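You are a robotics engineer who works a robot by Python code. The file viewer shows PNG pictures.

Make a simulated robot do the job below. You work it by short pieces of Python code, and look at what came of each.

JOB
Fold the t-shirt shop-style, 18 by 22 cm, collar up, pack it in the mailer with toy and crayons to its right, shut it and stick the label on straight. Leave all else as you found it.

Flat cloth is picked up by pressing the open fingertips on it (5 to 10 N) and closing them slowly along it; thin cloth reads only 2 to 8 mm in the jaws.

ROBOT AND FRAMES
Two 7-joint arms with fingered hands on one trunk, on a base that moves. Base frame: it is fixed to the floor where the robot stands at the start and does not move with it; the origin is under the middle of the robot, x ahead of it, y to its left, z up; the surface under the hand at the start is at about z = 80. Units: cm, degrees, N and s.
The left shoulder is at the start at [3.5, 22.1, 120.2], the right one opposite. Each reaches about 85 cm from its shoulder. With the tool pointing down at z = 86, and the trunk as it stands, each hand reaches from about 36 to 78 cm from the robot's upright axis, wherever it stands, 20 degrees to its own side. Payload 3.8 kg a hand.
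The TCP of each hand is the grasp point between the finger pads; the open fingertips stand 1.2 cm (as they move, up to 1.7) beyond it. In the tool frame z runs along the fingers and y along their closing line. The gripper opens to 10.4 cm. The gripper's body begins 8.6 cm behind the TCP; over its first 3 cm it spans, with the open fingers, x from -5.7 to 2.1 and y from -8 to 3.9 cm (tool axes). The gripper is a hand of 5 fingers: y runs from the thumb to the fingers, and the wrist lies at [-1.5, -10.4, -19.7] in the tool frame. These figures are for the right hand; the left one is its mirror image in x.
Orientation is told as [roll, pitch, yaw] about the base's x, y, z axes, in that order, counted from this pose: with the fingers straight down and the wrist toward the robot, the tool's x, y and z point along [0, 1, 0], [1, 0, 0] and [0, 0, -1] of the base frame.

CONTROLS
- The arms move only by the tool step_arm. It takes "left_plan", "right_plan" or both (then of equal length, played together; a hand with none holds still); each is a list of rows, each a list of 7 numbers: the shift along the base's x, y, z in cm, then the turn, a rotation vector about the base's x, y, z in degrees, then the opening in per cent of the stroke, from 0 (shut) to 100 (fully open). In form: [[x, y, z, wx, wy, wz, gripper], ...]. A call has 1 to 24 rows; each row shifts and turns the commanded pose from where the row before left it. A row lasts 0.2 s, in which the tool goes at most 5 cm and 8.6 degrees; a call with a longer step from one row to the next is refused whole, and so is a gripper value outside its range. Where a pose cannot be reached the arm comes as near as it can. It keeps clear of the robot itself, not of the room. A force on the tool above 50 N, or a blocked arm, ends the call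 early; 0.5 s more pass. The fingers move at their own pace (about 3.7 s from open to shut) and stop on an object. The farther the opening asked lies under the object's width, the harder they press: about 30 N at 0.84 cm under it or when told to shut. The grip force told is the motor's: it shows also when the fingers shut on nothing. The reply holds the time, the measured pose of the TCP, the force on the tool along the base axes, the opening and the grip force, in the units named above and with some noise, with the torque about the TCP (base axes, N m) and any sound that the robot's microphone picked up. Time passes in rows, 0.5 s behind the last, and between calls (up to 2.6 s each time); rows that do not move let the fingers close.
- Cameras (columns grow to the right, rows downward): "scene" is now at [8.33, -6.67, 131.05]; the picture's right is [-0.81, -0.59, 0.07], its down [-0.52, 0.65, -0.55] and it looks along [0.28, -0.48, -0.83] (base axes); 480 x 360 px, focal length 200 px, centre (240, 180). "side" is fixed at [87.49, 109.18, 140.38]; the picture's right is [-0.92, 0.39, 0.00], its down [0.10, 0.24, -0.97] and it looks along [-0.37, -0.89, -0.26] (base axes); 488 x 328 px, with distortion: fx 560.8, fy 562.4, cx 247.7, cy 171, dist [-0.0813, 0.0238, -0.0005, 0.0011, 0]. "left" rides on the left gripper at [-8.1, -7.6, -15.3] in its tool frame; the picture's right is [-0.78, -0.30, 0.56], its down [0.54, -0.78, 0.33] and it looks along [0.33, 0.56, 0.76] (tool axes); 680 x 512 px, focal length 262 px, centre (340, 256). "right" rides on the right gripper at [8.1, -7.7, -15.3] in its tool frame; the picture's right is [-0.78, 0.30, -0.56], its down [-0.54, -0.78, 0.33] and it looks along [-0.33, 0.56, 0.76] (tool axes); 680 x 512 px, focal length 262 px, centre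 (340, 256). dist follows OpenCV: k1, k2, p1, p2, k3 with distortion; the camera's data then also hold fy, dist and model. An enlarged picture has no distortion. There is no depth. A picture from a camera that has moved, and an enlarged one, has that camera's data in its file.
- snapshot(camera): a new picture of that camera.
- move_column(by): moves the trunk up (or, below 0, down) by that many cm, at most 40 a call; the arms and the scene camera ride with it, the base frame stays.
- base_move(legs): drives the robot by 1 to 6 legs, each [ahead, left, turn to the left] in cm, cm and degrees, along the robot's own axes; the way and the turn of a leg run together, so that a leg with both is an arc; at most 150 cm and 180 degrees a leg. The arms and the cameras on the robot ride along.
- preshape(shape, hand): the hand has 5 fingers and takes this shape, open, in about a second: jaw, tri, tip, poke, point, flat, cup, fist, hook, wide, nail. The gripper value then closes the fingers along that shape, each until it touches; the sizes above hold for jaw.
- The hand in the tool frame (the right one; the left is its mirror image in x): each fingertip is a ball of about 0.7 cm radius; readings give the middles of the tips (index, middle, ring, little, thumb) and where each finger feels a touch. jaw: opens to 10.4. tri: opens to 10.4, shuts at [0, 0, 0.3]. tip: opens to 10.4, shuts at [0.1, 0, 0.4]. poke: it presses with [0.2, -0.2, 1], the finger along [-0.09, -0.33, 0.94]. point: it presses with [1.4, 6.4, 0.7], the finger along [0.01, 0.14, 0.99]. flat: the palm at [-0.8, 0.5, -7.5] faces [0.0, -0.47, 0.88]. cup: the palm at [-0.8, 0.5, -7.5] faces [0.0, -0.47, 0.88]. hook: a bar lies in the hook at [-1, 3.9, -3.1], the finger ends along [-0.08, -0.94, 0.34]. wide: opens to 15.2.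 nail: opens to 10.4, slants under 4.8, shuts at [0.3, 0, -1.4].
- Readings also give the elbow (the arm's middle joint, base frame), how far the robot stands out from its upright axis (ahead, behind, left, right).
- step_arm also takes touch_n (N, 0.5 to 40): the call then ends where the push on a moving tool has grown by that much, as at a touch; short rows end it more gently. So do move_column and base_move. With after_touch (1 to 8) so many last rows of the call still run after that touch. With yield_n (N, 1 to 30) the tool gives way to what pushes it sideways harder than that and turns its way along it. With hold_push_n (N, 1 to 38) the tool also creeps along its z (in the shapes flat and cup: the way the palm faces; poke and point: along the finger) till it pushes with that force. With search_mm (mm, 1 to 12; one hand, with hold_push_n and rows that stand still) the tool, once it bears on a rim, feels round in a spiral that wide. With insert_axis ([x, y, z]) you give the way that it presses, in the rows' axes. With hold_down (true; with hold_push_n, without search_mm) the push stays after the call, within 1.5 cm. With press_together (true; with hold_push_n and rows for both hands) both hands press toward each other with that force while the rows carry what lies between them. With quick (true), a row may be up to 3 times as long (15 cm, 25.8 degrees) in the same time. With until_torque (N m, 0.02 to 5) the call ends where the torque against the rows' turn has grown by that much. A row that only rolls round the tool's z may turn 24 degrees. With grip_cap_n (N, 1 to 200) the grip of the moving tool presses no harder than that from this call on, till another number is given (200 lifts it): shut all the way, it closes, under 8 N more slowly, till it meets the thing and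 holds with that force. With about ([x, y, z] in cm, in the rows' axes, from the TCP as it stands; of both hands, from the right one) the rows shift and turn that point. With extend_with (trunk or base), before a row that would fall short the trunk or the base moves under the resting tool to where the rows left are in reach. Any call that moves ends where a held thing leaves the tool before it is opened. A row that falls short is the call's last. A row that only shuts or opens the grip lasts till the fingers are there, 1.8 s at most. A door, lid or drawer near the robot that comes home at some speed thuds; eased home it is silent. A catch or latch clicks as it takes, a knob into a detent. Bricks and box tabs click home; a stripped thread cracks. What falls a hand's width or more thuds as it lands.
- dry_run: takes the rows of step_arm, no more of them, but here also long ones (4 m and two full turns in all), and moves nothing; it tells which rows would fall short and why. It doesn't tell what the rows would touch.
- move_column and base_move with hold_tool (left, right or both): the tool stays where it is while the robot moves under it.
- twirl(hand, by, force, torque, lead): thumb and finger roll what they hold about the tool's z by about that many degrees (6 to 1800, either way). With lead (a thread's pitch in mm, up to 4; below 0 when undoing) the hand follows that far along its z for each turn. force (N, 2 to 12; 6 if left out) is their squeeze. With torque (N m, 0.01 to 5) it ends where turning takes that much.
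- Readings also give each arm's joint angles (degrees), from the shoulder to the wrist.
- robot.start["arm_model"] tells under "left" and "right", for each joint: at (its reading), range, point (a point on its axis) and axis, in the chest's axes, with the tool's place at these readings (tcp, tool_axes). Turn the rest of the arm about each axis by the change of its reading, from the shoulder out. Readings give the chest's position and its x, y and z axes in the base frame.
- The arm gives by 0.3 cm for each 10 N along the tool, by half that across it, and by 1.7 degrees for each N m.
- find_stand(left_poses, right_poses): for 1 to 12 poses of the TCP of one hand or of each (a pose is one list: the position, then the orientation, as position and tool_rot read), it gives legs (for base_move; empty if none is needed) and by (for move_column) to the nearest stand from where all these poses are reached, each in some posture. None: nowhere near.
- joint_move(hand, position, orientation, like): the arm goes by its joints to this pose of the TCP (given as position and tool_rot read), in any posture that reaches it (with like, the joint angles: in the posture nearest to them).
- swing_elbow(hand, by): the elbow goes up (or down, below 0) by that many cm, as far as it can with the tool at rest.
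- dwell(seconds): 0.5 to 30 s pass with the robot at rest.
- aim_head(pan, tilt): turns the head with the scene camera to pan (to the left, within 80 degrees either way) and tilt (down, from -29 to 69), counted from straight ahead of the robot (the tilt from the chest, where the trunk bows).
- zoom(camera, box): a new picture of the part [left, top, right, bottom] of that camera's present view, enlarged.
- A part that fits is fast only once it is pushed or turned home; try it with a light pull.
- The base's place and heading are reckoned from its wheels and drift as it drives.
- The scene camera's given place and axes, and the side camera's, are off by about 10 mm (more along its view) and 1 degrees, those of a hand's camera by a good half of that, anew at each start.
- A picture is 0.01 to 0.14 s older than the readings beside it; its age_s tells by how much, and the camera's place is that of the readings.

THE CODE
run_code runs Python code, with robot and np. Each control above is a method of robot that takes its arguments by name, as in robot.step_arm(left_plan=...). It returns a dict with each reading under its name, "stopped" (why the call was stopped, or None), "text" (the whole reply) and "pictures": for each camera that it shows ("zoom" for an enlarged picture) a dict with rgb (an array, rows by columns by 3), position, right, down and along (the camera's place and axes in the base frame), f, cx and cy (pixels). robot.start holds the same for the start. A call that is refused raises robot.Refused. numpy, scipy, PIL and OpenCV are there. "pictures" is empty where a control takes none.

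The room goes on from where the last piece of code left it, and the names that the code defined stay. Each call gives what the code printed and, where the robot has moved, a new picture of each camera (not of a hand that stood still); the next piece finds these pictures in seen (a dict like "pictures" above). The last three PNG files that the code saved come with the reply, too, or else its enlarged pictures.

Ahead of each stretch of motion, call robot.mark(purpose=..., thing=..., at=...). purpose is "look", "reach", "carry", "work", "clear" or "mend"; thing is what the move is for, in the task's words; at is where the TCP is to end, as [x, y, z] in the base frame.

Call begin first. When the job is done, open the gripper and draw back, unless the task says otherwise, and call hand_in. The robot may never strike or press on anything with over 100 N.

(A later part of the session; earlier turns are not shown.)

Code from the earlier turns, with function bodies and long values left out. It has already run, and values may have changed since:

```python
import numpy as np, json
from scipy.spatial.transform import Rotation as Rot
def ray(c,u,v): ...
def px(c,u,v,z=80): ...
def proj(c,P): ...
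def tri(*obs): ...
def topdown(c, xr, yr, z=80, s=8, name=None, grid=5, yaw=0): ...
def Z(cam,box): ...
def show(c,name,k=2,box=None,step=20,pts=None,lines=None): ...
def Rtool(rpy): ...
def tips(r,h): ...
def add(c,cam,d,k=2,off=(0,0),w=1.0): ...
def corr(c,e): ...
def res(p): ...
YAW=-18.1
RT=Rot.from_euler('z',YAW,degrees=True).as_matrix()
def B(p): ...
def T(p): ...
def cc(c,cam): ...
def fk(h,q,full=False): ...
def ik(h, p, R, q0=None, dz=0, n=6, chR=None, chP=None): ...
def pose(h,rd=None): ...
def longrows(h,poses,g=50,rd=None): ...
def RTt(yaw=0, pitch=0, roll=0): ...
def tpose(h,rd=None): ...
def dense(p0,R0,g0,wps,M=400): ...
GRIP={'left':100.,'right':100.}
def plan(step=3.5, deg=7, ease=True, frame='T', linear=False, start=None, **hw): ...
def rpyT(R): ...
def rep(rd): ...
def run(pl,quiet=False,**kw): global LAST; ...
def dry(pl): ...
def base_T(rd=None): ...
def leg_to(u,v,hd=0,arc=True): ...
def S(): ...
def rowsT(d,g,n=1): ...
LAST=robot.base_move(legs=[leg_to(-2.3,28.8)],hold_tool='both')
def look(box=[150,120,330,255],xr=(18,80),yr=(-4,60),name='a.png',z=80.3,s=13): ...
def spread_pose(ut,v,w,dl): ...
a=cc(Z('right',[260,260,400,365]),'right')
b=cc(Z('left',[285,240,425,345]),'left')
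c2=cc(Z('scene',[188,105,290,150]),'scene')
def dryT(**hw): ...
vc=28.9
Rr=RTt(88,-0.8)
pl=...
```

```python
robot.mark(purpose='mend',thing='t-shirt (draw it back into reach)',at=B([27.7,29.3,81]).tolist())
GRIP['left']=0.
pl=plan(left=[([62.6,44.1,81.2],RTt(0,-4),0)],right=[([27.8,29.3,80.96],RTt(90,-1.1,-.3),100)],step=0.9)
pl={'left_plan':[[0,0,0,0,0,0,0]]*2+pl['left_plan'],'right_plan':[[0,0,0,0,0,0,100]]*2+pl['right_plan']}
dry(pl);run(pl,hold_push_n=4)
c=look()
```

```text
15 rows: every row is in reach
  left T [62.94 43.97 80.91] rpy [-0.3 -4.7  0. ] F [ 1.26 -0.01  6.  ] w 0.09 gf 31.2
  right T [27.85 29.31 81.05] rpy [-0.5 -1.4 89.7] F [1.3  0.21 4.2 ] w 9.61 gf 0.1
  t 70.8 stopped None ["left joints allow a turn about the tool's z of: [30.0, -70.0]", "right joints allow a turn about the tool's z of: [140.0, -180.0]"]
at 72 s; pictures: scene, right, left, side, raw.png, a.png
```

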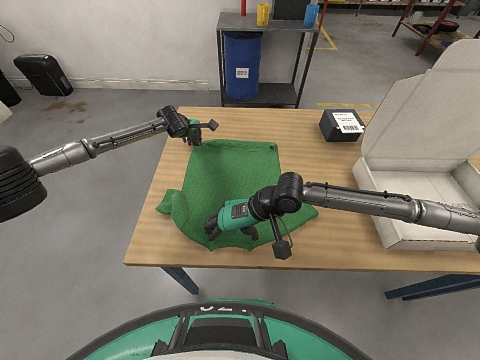

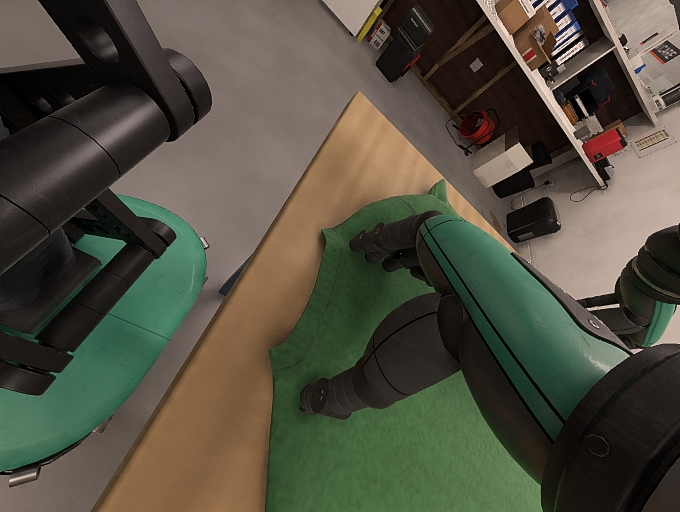

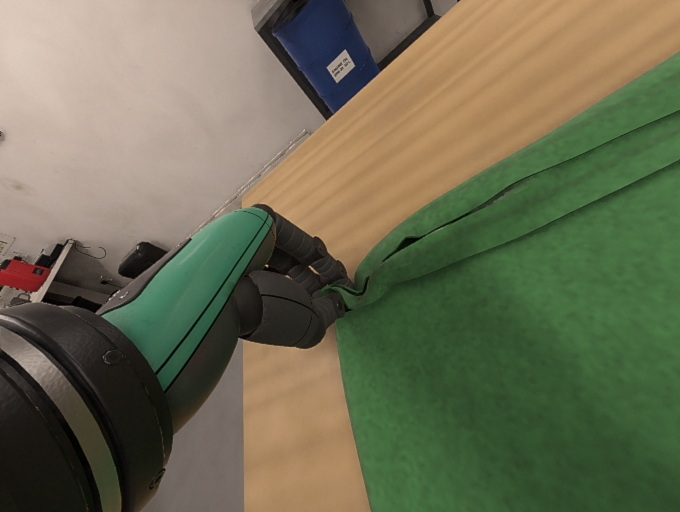

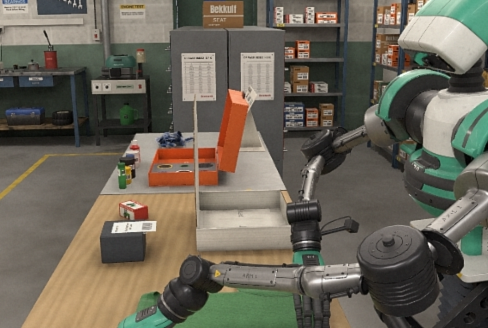

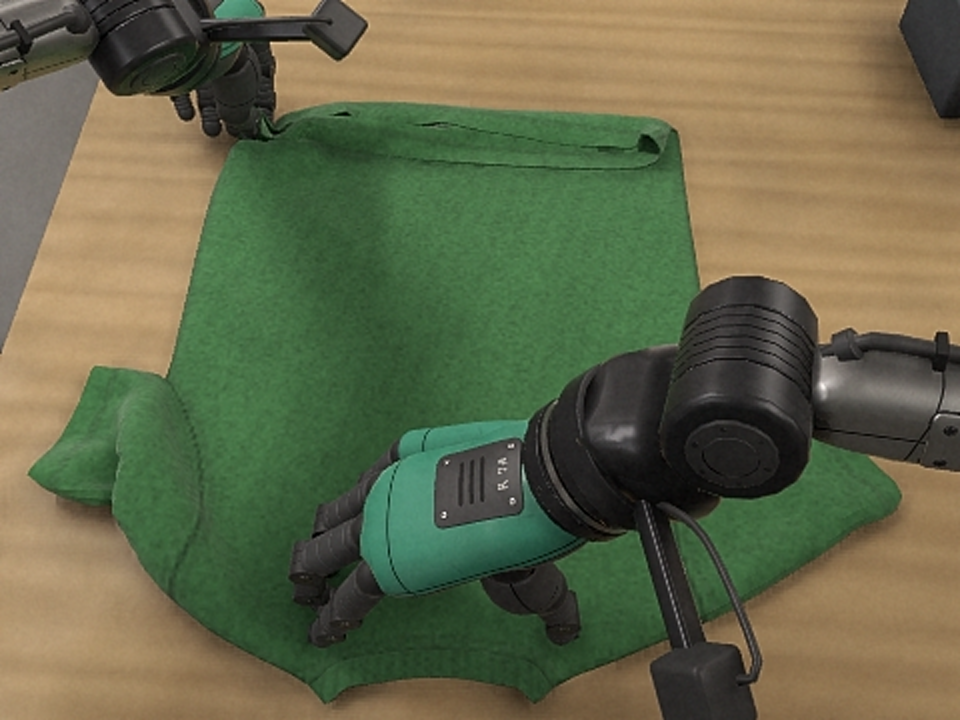

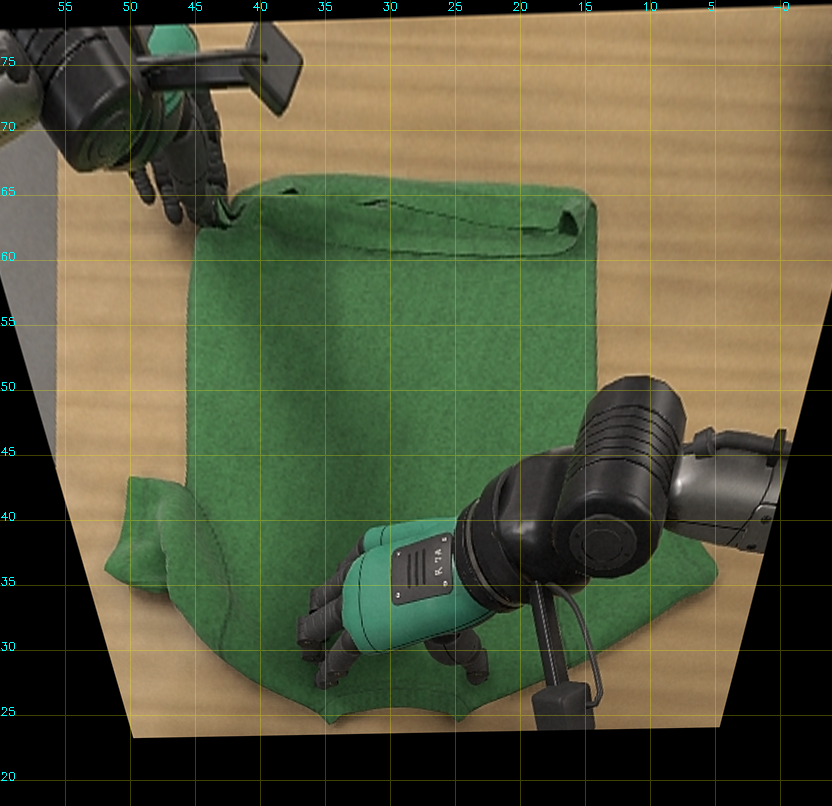

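```python
b=cc(Z('left',[285,240,425,345]),'left');show(b,'a.png',k=1.5)
c2=cc(Z('scene',[186,128,290,170]),'scene');show(c2,'b.png')
sd=cc(Z('side',[120,262,210,322]),'side');show(sd,'c.png')
print(T(tips(LAST,'left')))
```

```text
[[63.97 43.18 80.64]
 [63.52 45.16 80.61]
 [63.19 46.78 80.86]
 [63.26 48.31 82.16]
 [63.25 44.02 81.01]]
at 75 s; pictures: a.png, b.png, c.png
```

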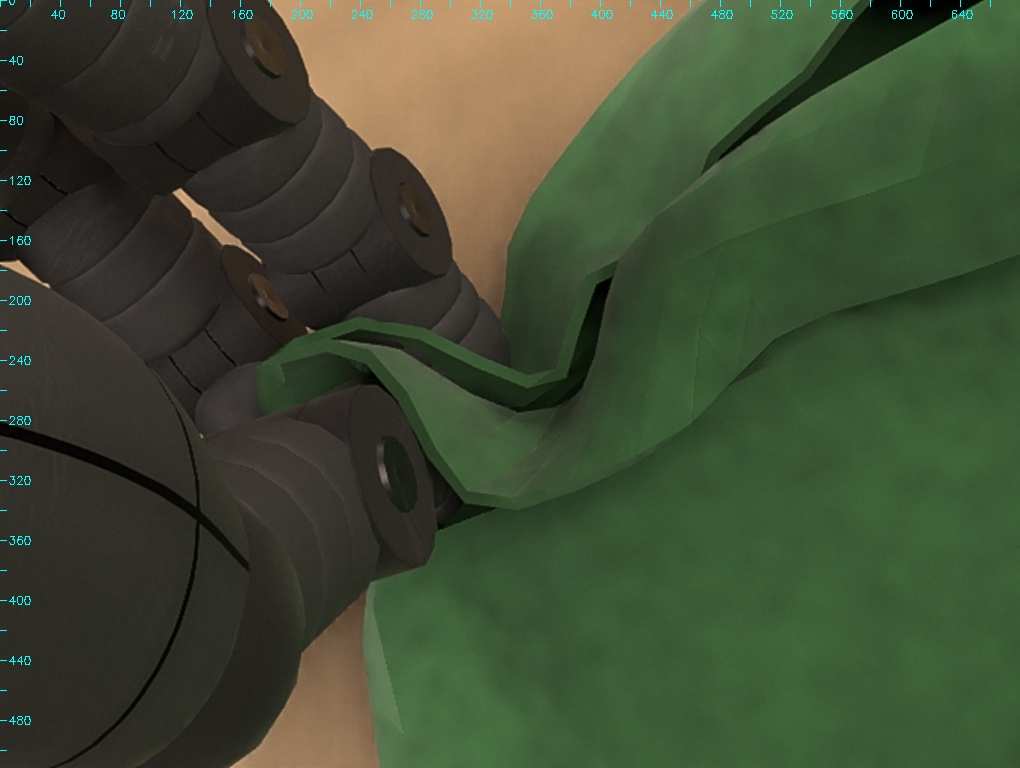

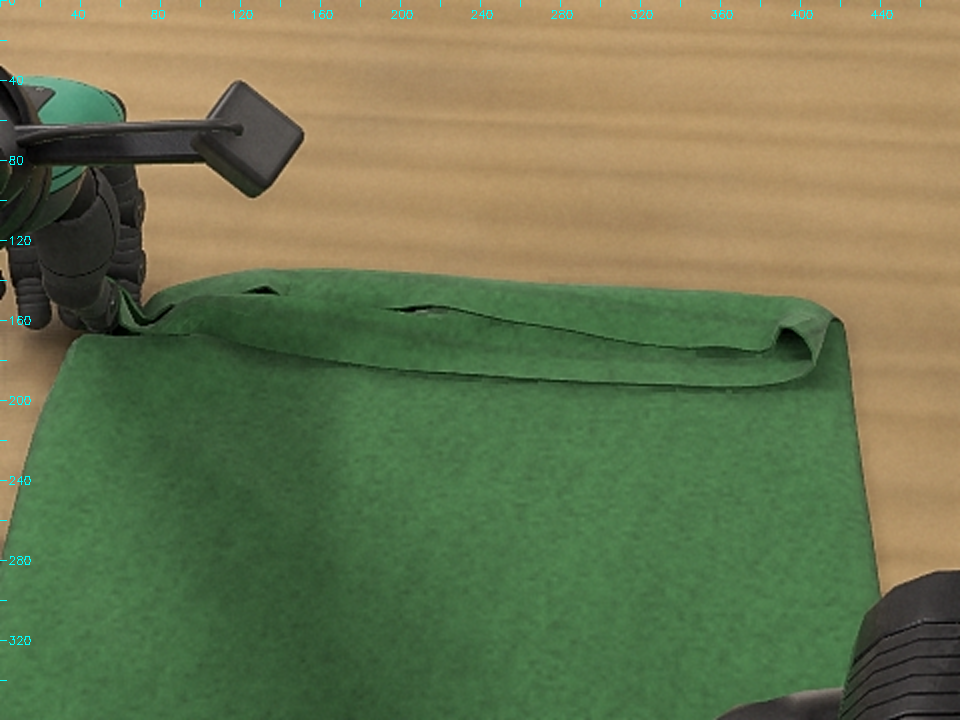

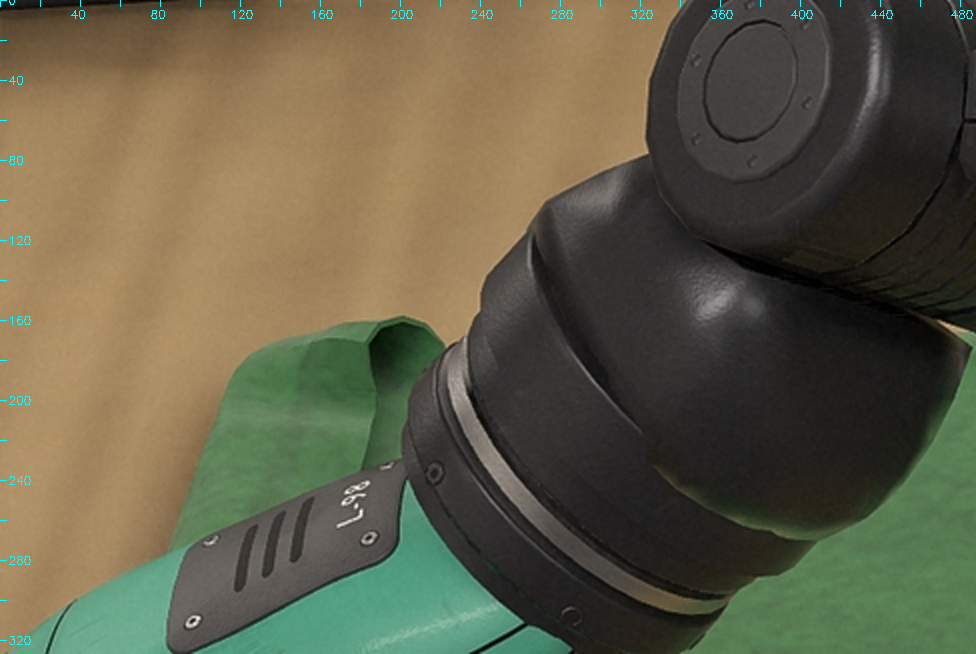

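```python
for n,o in dict(topL=((c2,780/2,327/2),(sd,369/2,338/2)),topR=((c2,800/2,333/2),(sd,405/2,316/2)),base=((c2,770/2,349/2),(sd,375/2,385/2))).items():
    p,e=tri(*o);print(n,T(p),e)
for z in (80.5,81,81.5): print(z,[T(px(c2,u/2,v/2,z))[:2] for u,v in((780,327),(800,333),(813,350),(815,366),(795,381),(838,319),(800,298))])
```

```text
topL [61.99 16.89 81.78] [0.01, 0.01]
topR [61.35 16.22 81.97] [0.09, 0.09]
base [61.85 17.15 80.79] [0.04, 0.04]
80.5 [array([63.38, 16.61]), array([63.05, 15.84]), array([62.09, 15.4 ]), array([61.19, 15.4 ]), array([60.34, 16.26]), array([63.91, 14.24]), array([65.11, 15.67])]
81 [array([62.84, 16.72]), array([62.52, 15.95]), array([61.57, 15.52]), array([60.68, 15.52]), array([59.83, 16.37]), array([63.36, 14.37]), array([64.55, 15.78])]
81.5 [array([62.3 , 16.83]), array([61.98, 16.07]), array([61.04, 15.64]), array([60.16, 15.64]), array([59.32, 16.48]), array([62.82, 14.5 ]), array([64. , 15.9])]
at 75 s; pictures: none, as the robot has not moved
```

```python
robot.mark(purpose='mend',thing='t-shirt hem (take the right corner)',at=B([61.3,16.3,81.8]).tolist())
pl=plan(right=[([29,29,84.5],RTt(90),100),([45,22,88],RTt(88),62),([58.5,17,86],RTt(85),40),([61.2,16.3,83.6],RTt(85),38)],step=3)
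dry(pl);run(pl)
s_=S();a=cc(Z('right',[270,255,410,360]),'right');show(a,'a.png',k=1.5,pts=B([[61.99,16.89,81.78],[61.35,16.22,81.97],[61.85,17.15,80.79]]))
```

```text
15 rows: right hand would fall short: row 15 (row 15: the arm is stretched; short by 0.7 cm and 0.0 degrees; the last pose is in reach with the trunk moved by -10.0 cm; with extend_with the robot looks for a place from which the rows are in reach)
  left T [62.96 43.99 80.88] rpy [-0.4 -4.5 -0. ] F [1.11 0.47 6.2 ] w 0.09 gf 29.8
  right T [60.47 16.37 83.93] rpy [ 0.4  0.4 85.4] F [-0.06  0.51 -0.4 ] w 3.9 gf 0.1
  t 79.8 stopped None ['right hand out of reach, approached as far as the arm can: row 15 (row 15: the arm is stretched; short by 0.8 cm and 0.0 degrees)', "right joints allow a turn about the tool's z of: [0.0, 0.0]"]
at 80 s; pictures: scene, right, side, a.png
```

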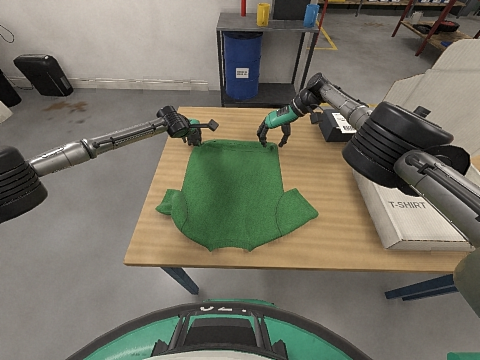

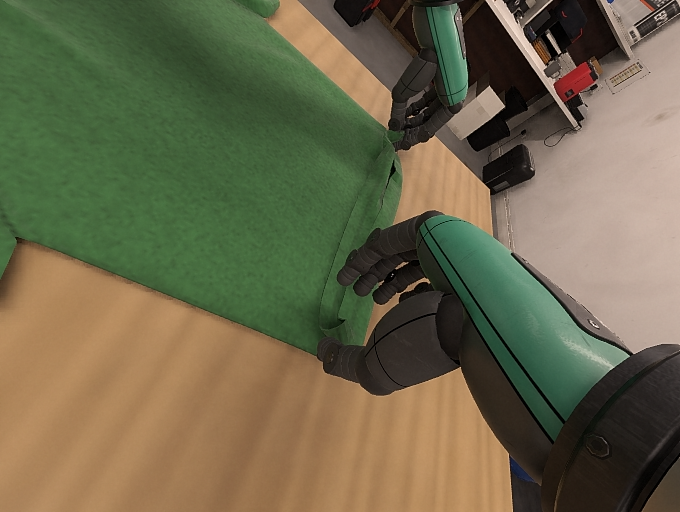

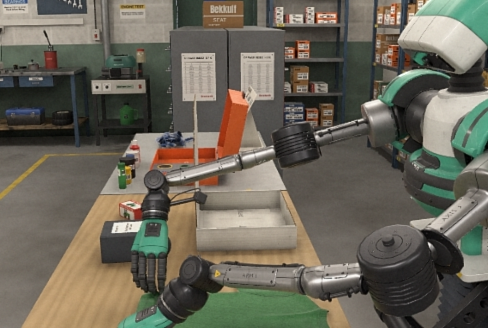

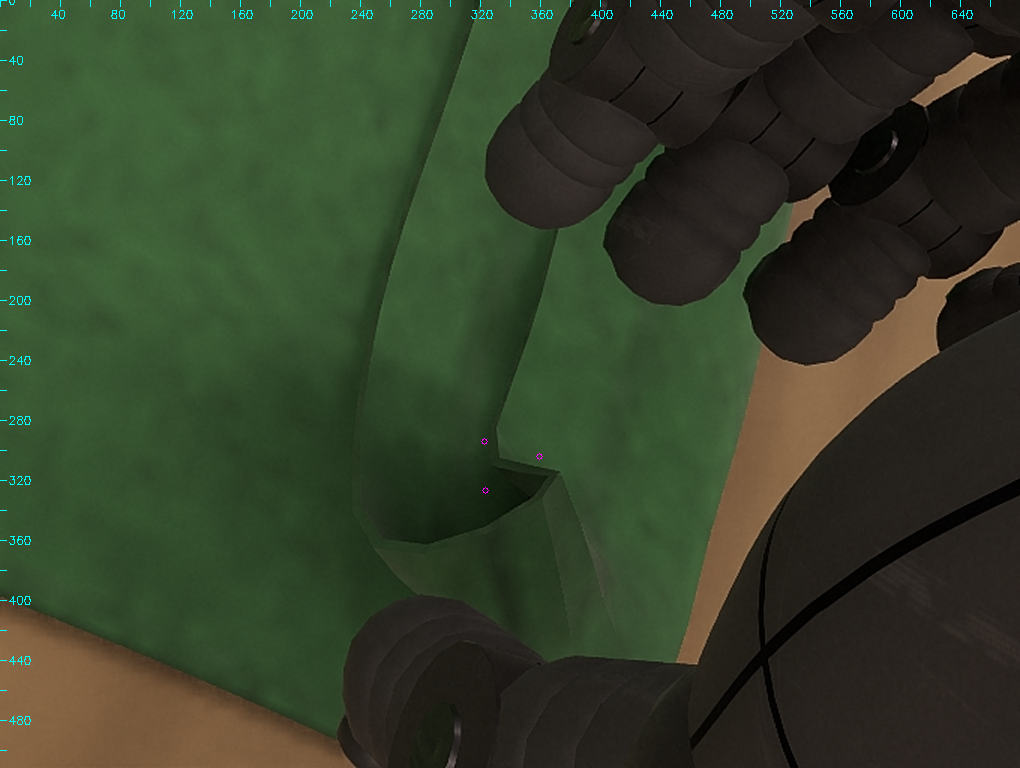

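```python
def dry(pl):
    n=len(next(iter(pl.values())))
    if n>24:
        k=int(np.ceil(n/24));q={}
        for a,b in pl.items():
            q[a]=[]
            for i in range(0,n,k):
                rr=np.array(b[i:i+k]);R=Rot.identity()
                for x in rr: R=Rot.from_rotvec(np.radians(x[3:6]))*R
                q[a].append(list(map(float,np.r_[rr[:,:3].sum(0),np.degrees(R.as_rotvec()),rr[-1,6]])))
        pl=q
    t=robot.dry_run(**pl)['text'];t='\n'.join(l for l in t.split('\n') if 'fingertips at' not in l)
    ok=t.startswith('every row is in reach');print(n,'rows:',t);return ok
def go(pl,**kw):
    assert dry(pl),'not run'
    return run(pl,**kw)
def Ru(a): return Rot.from_euler('x',a,degrees=True).as_matrix()
def Rv(a): return Rot.from_euler('y',a,degrees=True).as_matrix()
Rg=Rv(-11)@RTt(76)
pl=plan(right=[([61.5,16.2,83],Rg,38),([61.6,16.2,81.75],Rg,38)],step=1)
pl['right_plan']+=[[0,0,0,0,0,0,float(g)] for g in np.linspace(38,0,9)[1:]]+[[0,0,0,0,0,0,0]]
go(pl)
s_=S();a=cc(Z('right',[270,255,410,360]),'right');show(a,'a.png',k=1.5)
```

```text
14 rows: every row is in reach
  left T [62.95 44.01 80.88] rpy [-0.4 -4.5 -0. ] F [0.92 0.09 5.8 ] w 0.09 gf 30.1
  right T [61.66 16.24 81.76] rpy [-10.7  -2.6  76.2] F [-0.15  0.79 -0.1 ] w 0.31 gf 30.0
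  t 84.3 stopped None ["right joints allow a turn about the tool's z of: [30.0, -20.0]"]
at 84 s; pictures: scene, right, side, a.png
```

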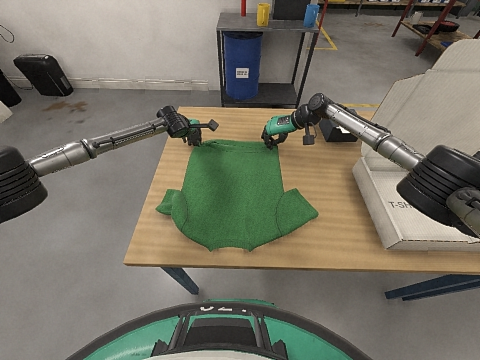

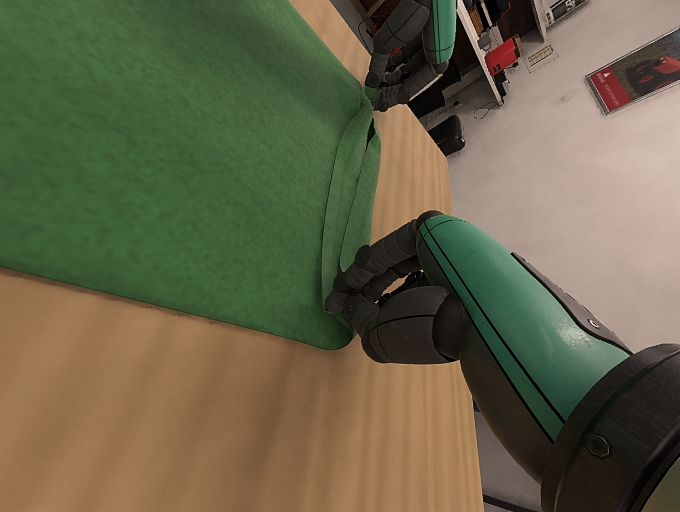

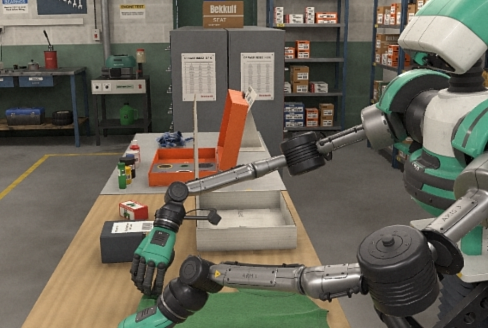

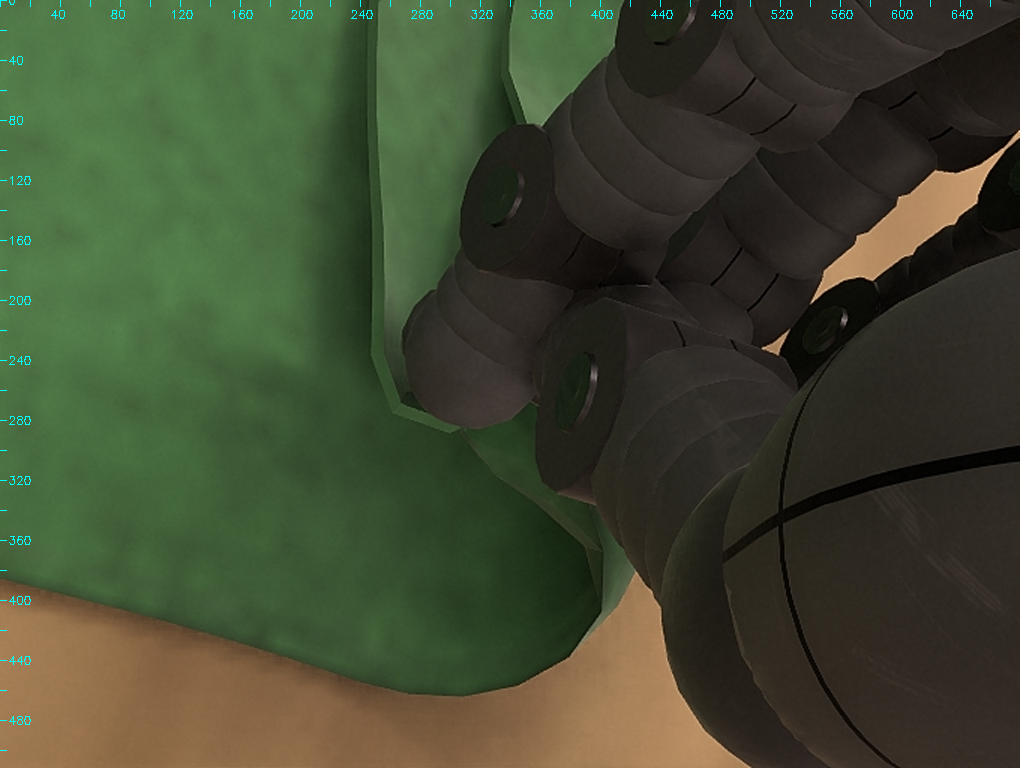

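```python
robot.mark(purpose='mend',thing='t-shirt hem (turn it out flat)',at=B([65,14.6,87]).tolist())
pl=plan(left=[([63.3,44.1,83.5],RTt(0,-2),0),([65,44.5,86.8],RTt(0,0),0)],right=[([62.8,15.6,84.5],Rv(-6)@RTt(55),0),([65,14.7,87],RTt(28),0)],step=1,deg=6)
go(pl)
show(Z('scene',[180,115,300,205]),'a.png',step=0)
```

```text
10 rows: every row is in reach
  left T [63.04 44.1  82.37] rpy [ 0.  -2.3 -0. ] F [-0.44  0.07 -0.2 ] w 0.09 gf 29.6
  right T [62.46 15.77 83.7 ] rpy [-6.6 -3.3 61.1] F [ 0.29  0.41 -0.3 ] w 0.06 gf 24.7
  t 85.5 stopped stopped in row 4 (right hand): the held thing left the tool; the commanded pose is now the measured one ["left joints allow a turn about the tool's z of: [70.0, -70.0]", "right joints allow a turn about the tool's z of: [140.0, -20.0]", 'stopped in row 4 (right hand): the held thing left the tool; the commanded pose is now the measured one']
at 86 s; pictures: scene, right, left, side, a.png
```

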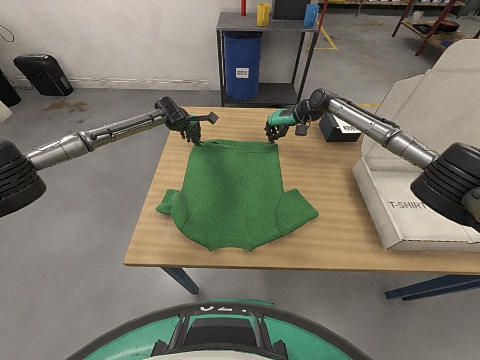

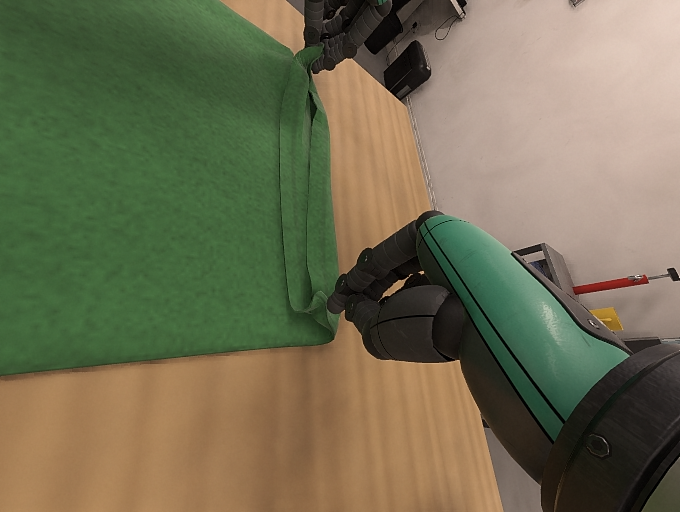

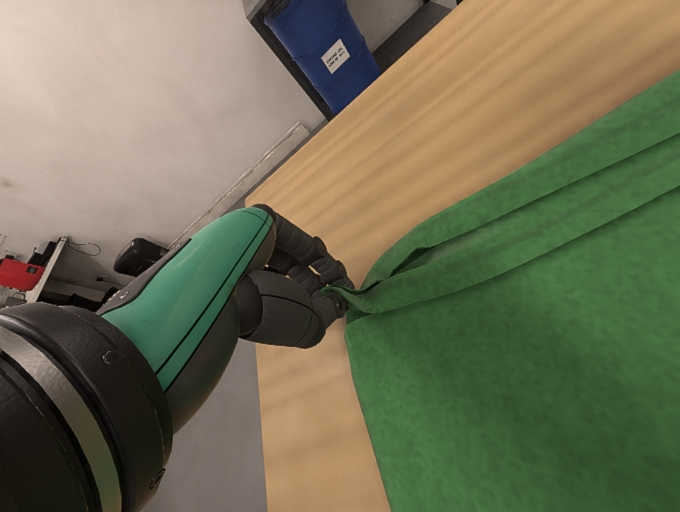

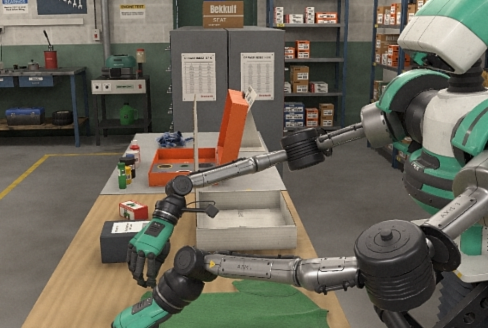

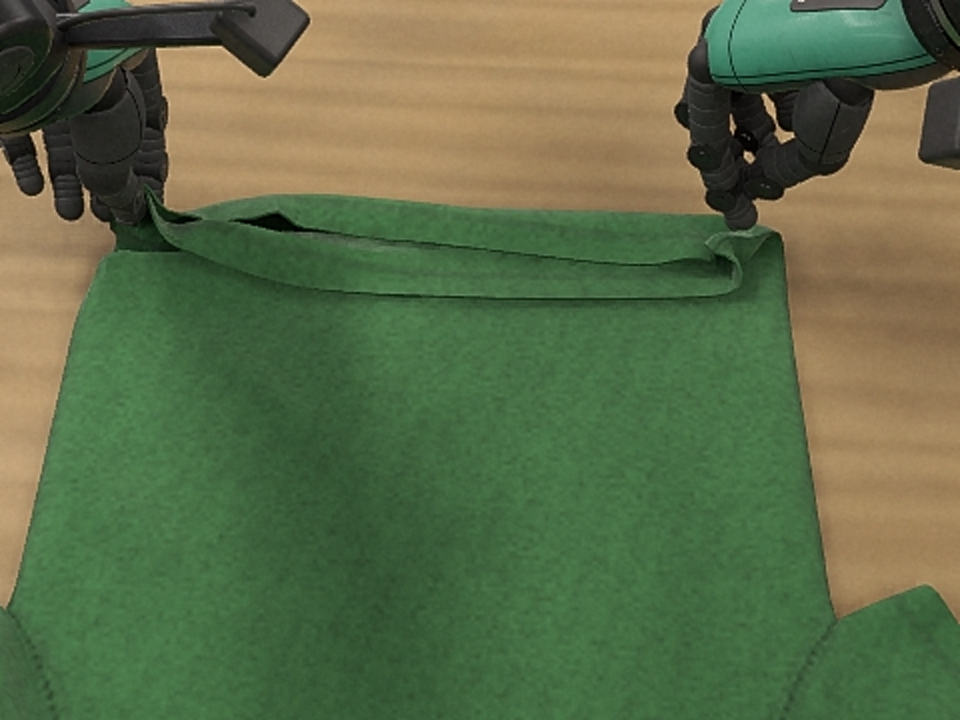

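```python
s_=S();a=cc(Z('right',[260,255,400,360]),'right');show(a,'a.png',k=1.5)
c2=cc(Z('scene',[252,134,292,164]),'scene');show(c2,'b.png')
sd=cc(Z('side',[135,275,195,315]),'side');show(sd,'c.png')
print(LAST['right_fingertips'],LAST['left_fingertips'])
```

```text
[[0.71, 0.15, 0.22], [-1.14, 0.71, 0.3], [-2.74, 0.18, 0.01], [-4.34, 0.4, -1.19], [-0.07, 0.92, -0.37]] [[-0.79, 1.0, 0.36], [1.19, 0.55, 0.34], [2.81, 0.24, 0.06], [4.33, 0.42, -1.24], [0.05, 0.31, -0.08]]
at 86 s; pictures: a.png, b.png, c.png
```

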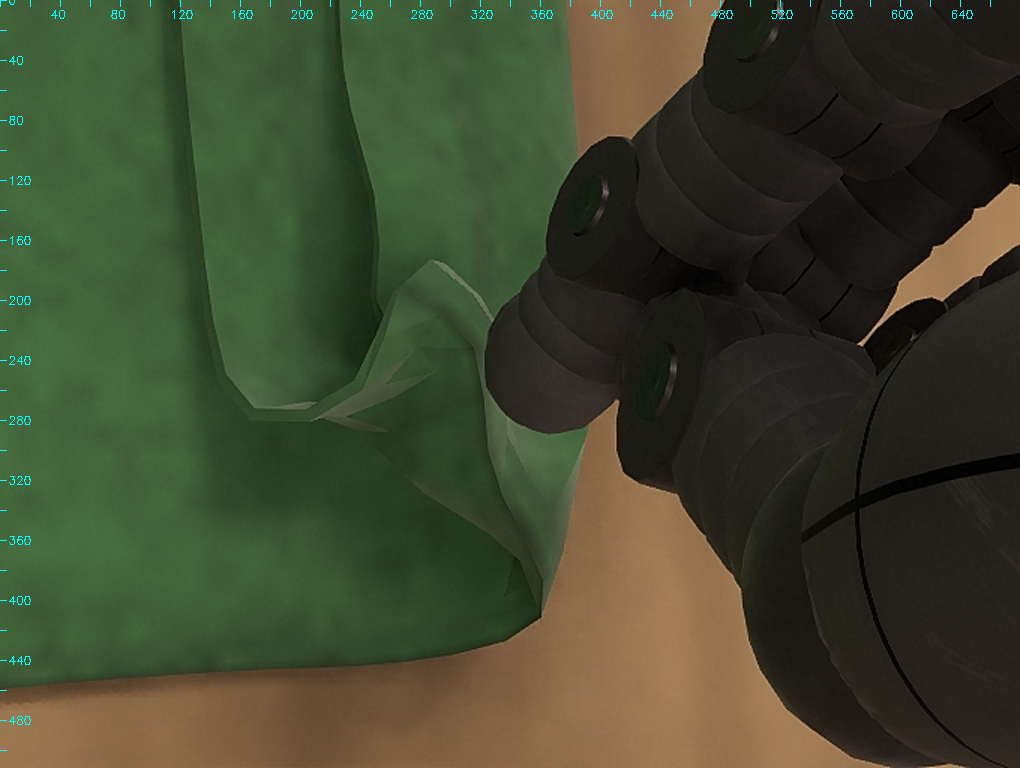

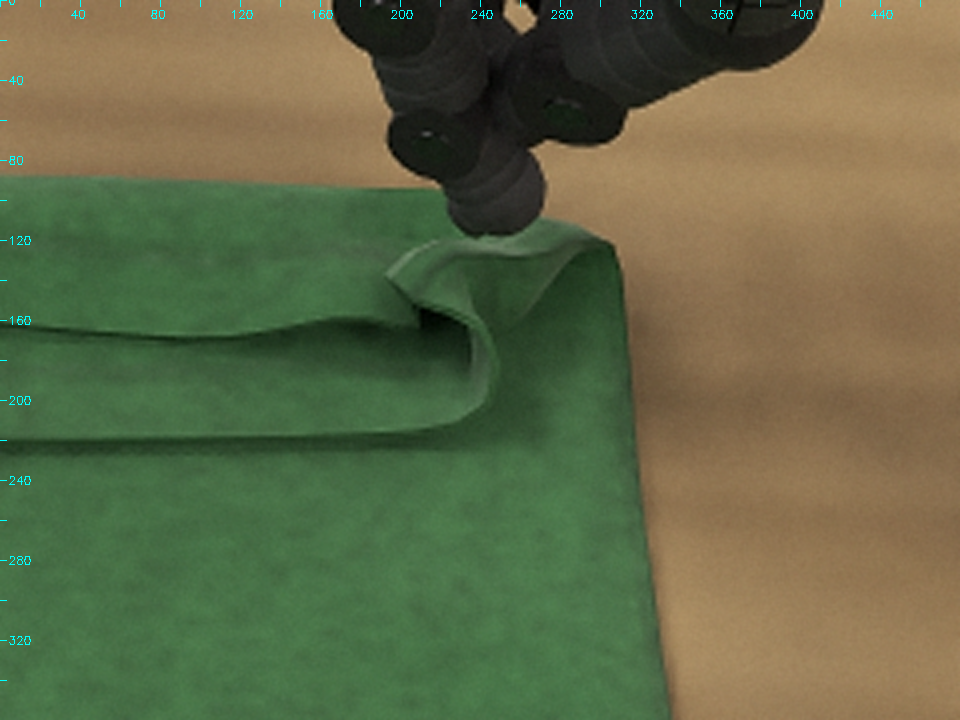

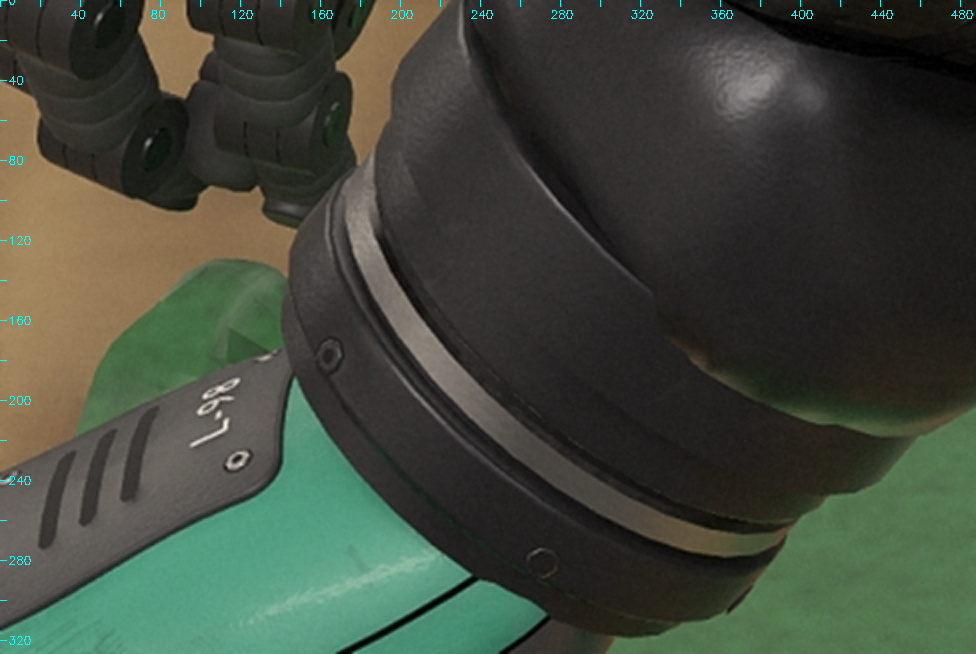

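```python
for n,o in dict(peak=((a,432/1.5,261/1.5),(c2,386/2,277/2)),seam=((a,320/1.5,415/1.5),(c2,487/2,350/2)),low=((a,226/1.5,375/1.5),(c2,450/2,424/2)),mid=((a,358/1.5,380/1.5),(c2,465/2,315/2)),apex=((a,541/1.5,617/1.5),(c2,612/2,246/2)),base=((a,378/1.5,305/1.5),(c2,418/2,327/2))).items():
    p,e=tri(*o);print(n,T(p),e)
```

```text
peak [62.32 17.74 81.49] [0.02, 0.02]
seam [61.11 16.23 81.11] [0.03, 0.03]
low [60.59 16.74 80.15] [0.04, 0.04]
mid [61.41 16.56 81.46] [0.09, 0.09]
apex [63.94 14.07 80.77] [0.07, 0.07]
base [61.79 17.28 81.08] [0.11, 0.11]
at 86 s; pictures: none, as the robot has not moved
```

```python
robot.mark(purpose='mend',thing='t-shirt hem (take the right corner)',at=B([62,16.9,81.1]).tolist())
Rg=Rv(-9)@RTt(66)
pl=plan(right=[([62.2,16.5,83.4],Rg,42),([62.0,16.9,81.1],Rg,42)],step=0.6,deg=3)
pl['right_plan']=[[0,0,0,0,0,0,42]]*3+[r_[:6]+[42] for r_ in pl['right_plan']]+[[0,0,0,0,0,0,float(g)] for g in np.linspace(42,0,11)[1:]]+[[0,0,0,0,0,0,0]]
go(pl)
print(LAST['right_fingertips'])
a=cc(Z('right',[270,255,410,360]),'right');show(a,'a.png',k=1.5)
c2=cc(Z('scene',[252,130,292,160]),'scene');show(c2,'b.png')
```

```text
21 rows: every row is in reach
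  left T [63.03 44.1  82.36] rpy [ 0.  -2.3 -0.1] F [-0.41 -0.03 -0.1 ] w 0.09 gf 30.1
  right T [62.   16.92 81.17] rpy [-8.2 -3.8 66.2] F [-0.03  0.73  0.5 ] w 0.54 gf 29.8
  t 91.7 stopped None ["right joints allow a turn about the tool's z of: [20.0, -20.0]"]
[[0.39, 1.11, 0.43], [-1.09, 0.93, 0.28], [-2.86, 0.47, 0.02], [-4.22, 0.72, -1.26], [0.06, 0.27, -0.36]]
at 93 s; pictures: scene, right, side, a.png, b.png
```

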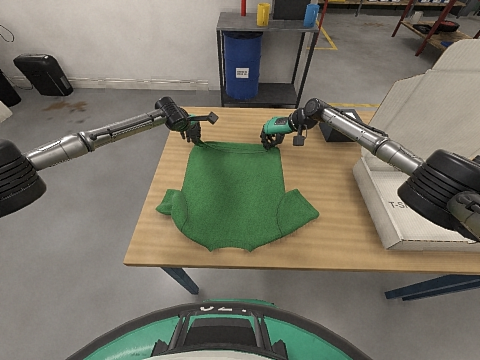

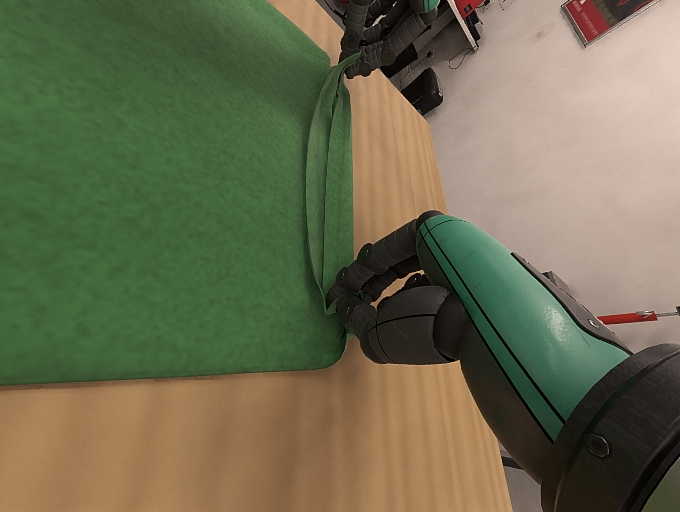

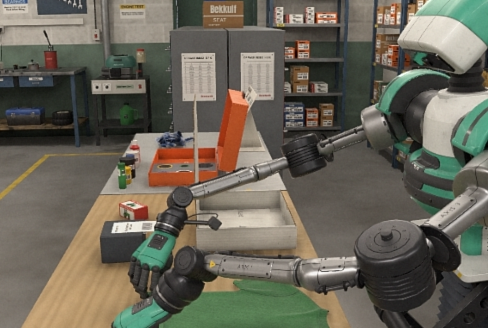

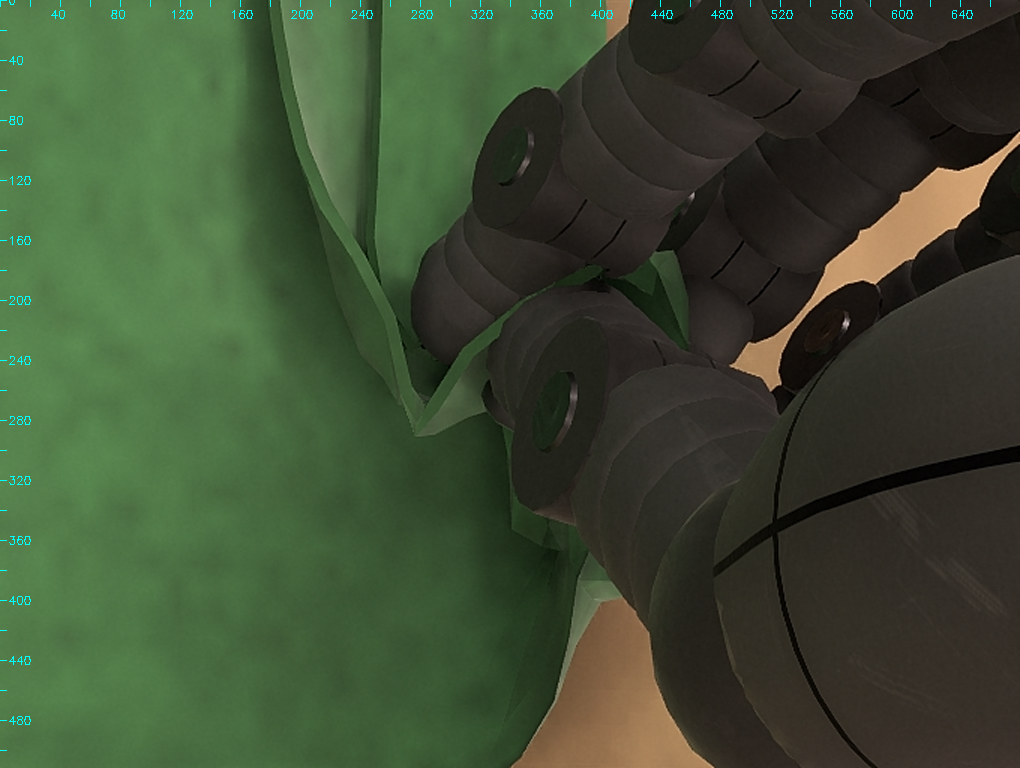

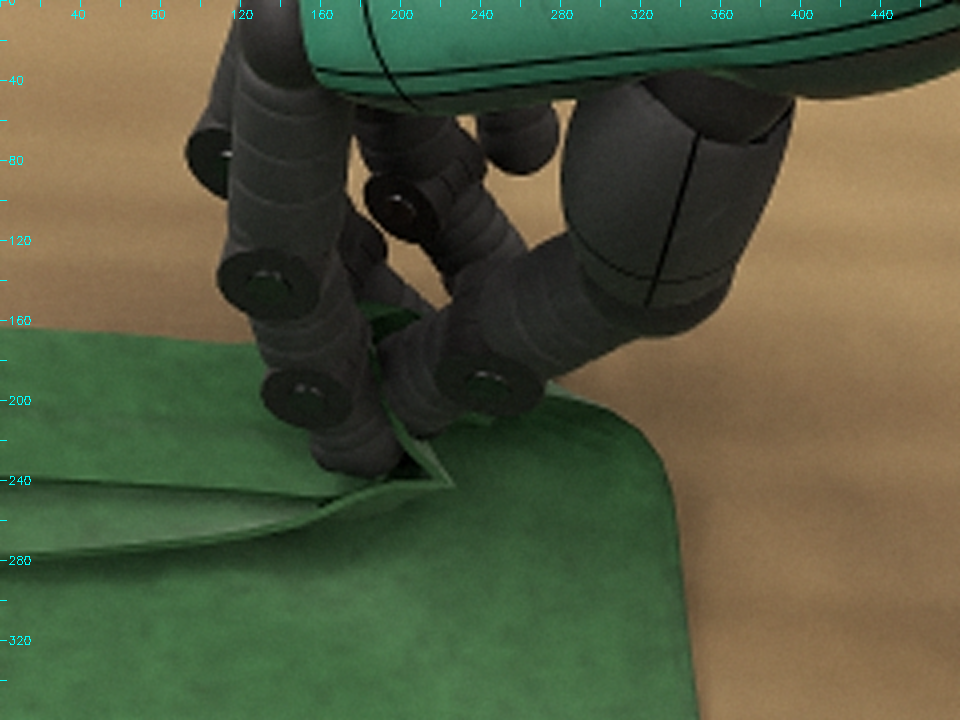

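```python
robot.mark(purpose='mend',thing='t-shirt hem (turn it out flat)',at=B([64.5,16,87.5]).tolist())
pl=plan(left=[([63.4,44.1,84.5],RTt(0,-2),0),([64.8,44.2,87.3],RTt(0,0),0)],right=[([62.8,16.6,84.3],Rv(-6)@RTt(50),0),([64.5,16.1,87.3],RTt(30),0)],step=1,deg=5)
go(pl)
show(Z('scene',[180,115,300,205]),'a.png',step=0)
```

```text
9 rows: every row is in reach
  left T [64.79 44.21 87.34] rpy [-0.2  0.1 -0.1] F [-0.38 -0.12 -0.4 ] w 0.09 gf 29.9
  right T [64.51 16.11 87.18] rpy [-0.2  0.  30. ] F [-0.44  0.38 -0.3 ] w 0.01 gf 30.0
  t 95.2 stopped None ["left joints allow a turn about the tool's z of: [60.0, -60.0]", "right joints allow a turn about the tool's z of: [90.0, -30.0]"]
at 96 s; pictures: scene, right, left, side, a.png
```

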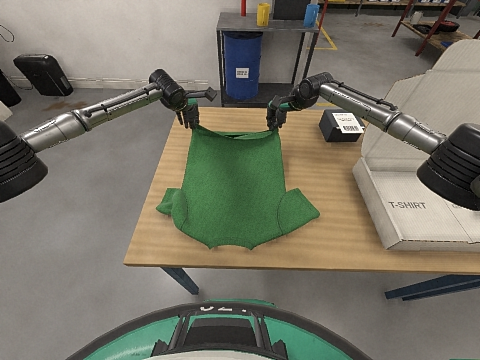

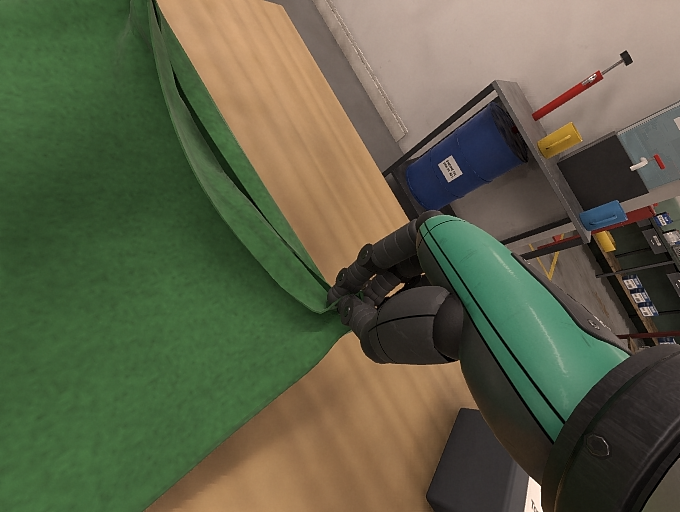

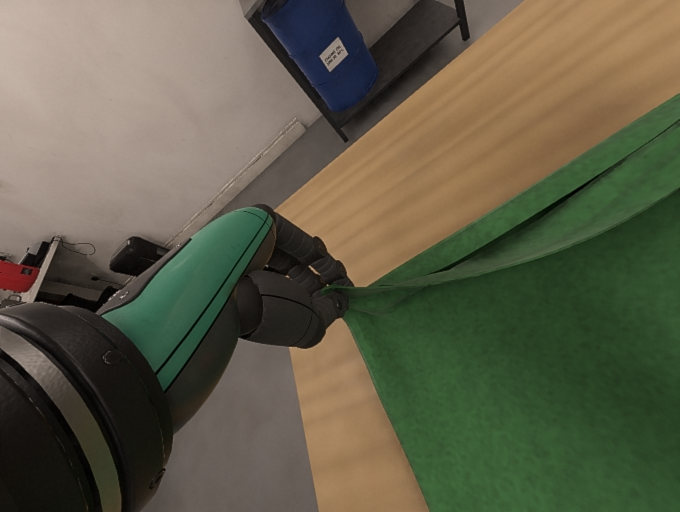

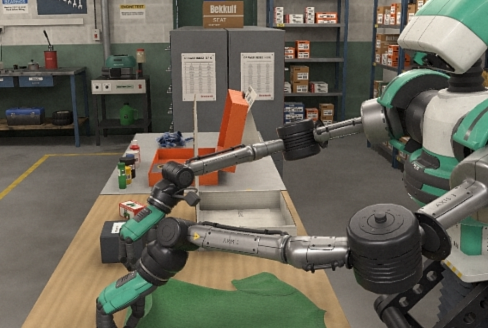

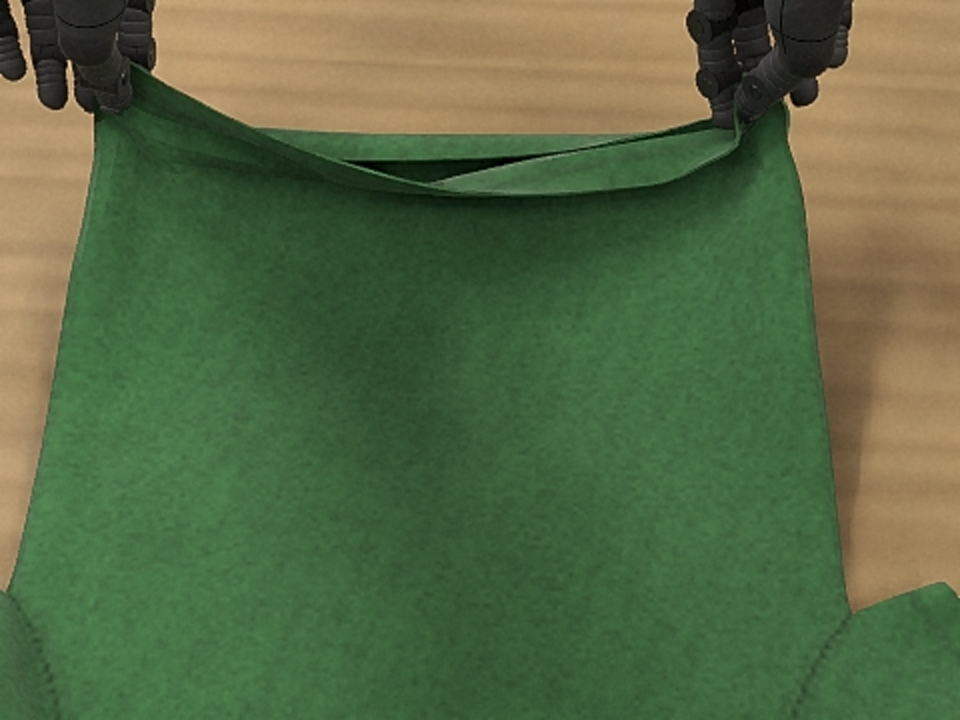

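```python
s_=S()
show(Z('right',[90,0,420,350]),'a.png',k=1.5,step=0);show(Z('left',[320,100,680,370]),'b.png',k=1.5,step=0)
c=cc(Z('scene',[150,110,330,255]),'scene');topdown(c,(18,80),(-4,60),z=80.3,yaw=YAW,s=13,name='c.png')
```

```text
at 96 s; pictures: a.png, b.png, c.png
```

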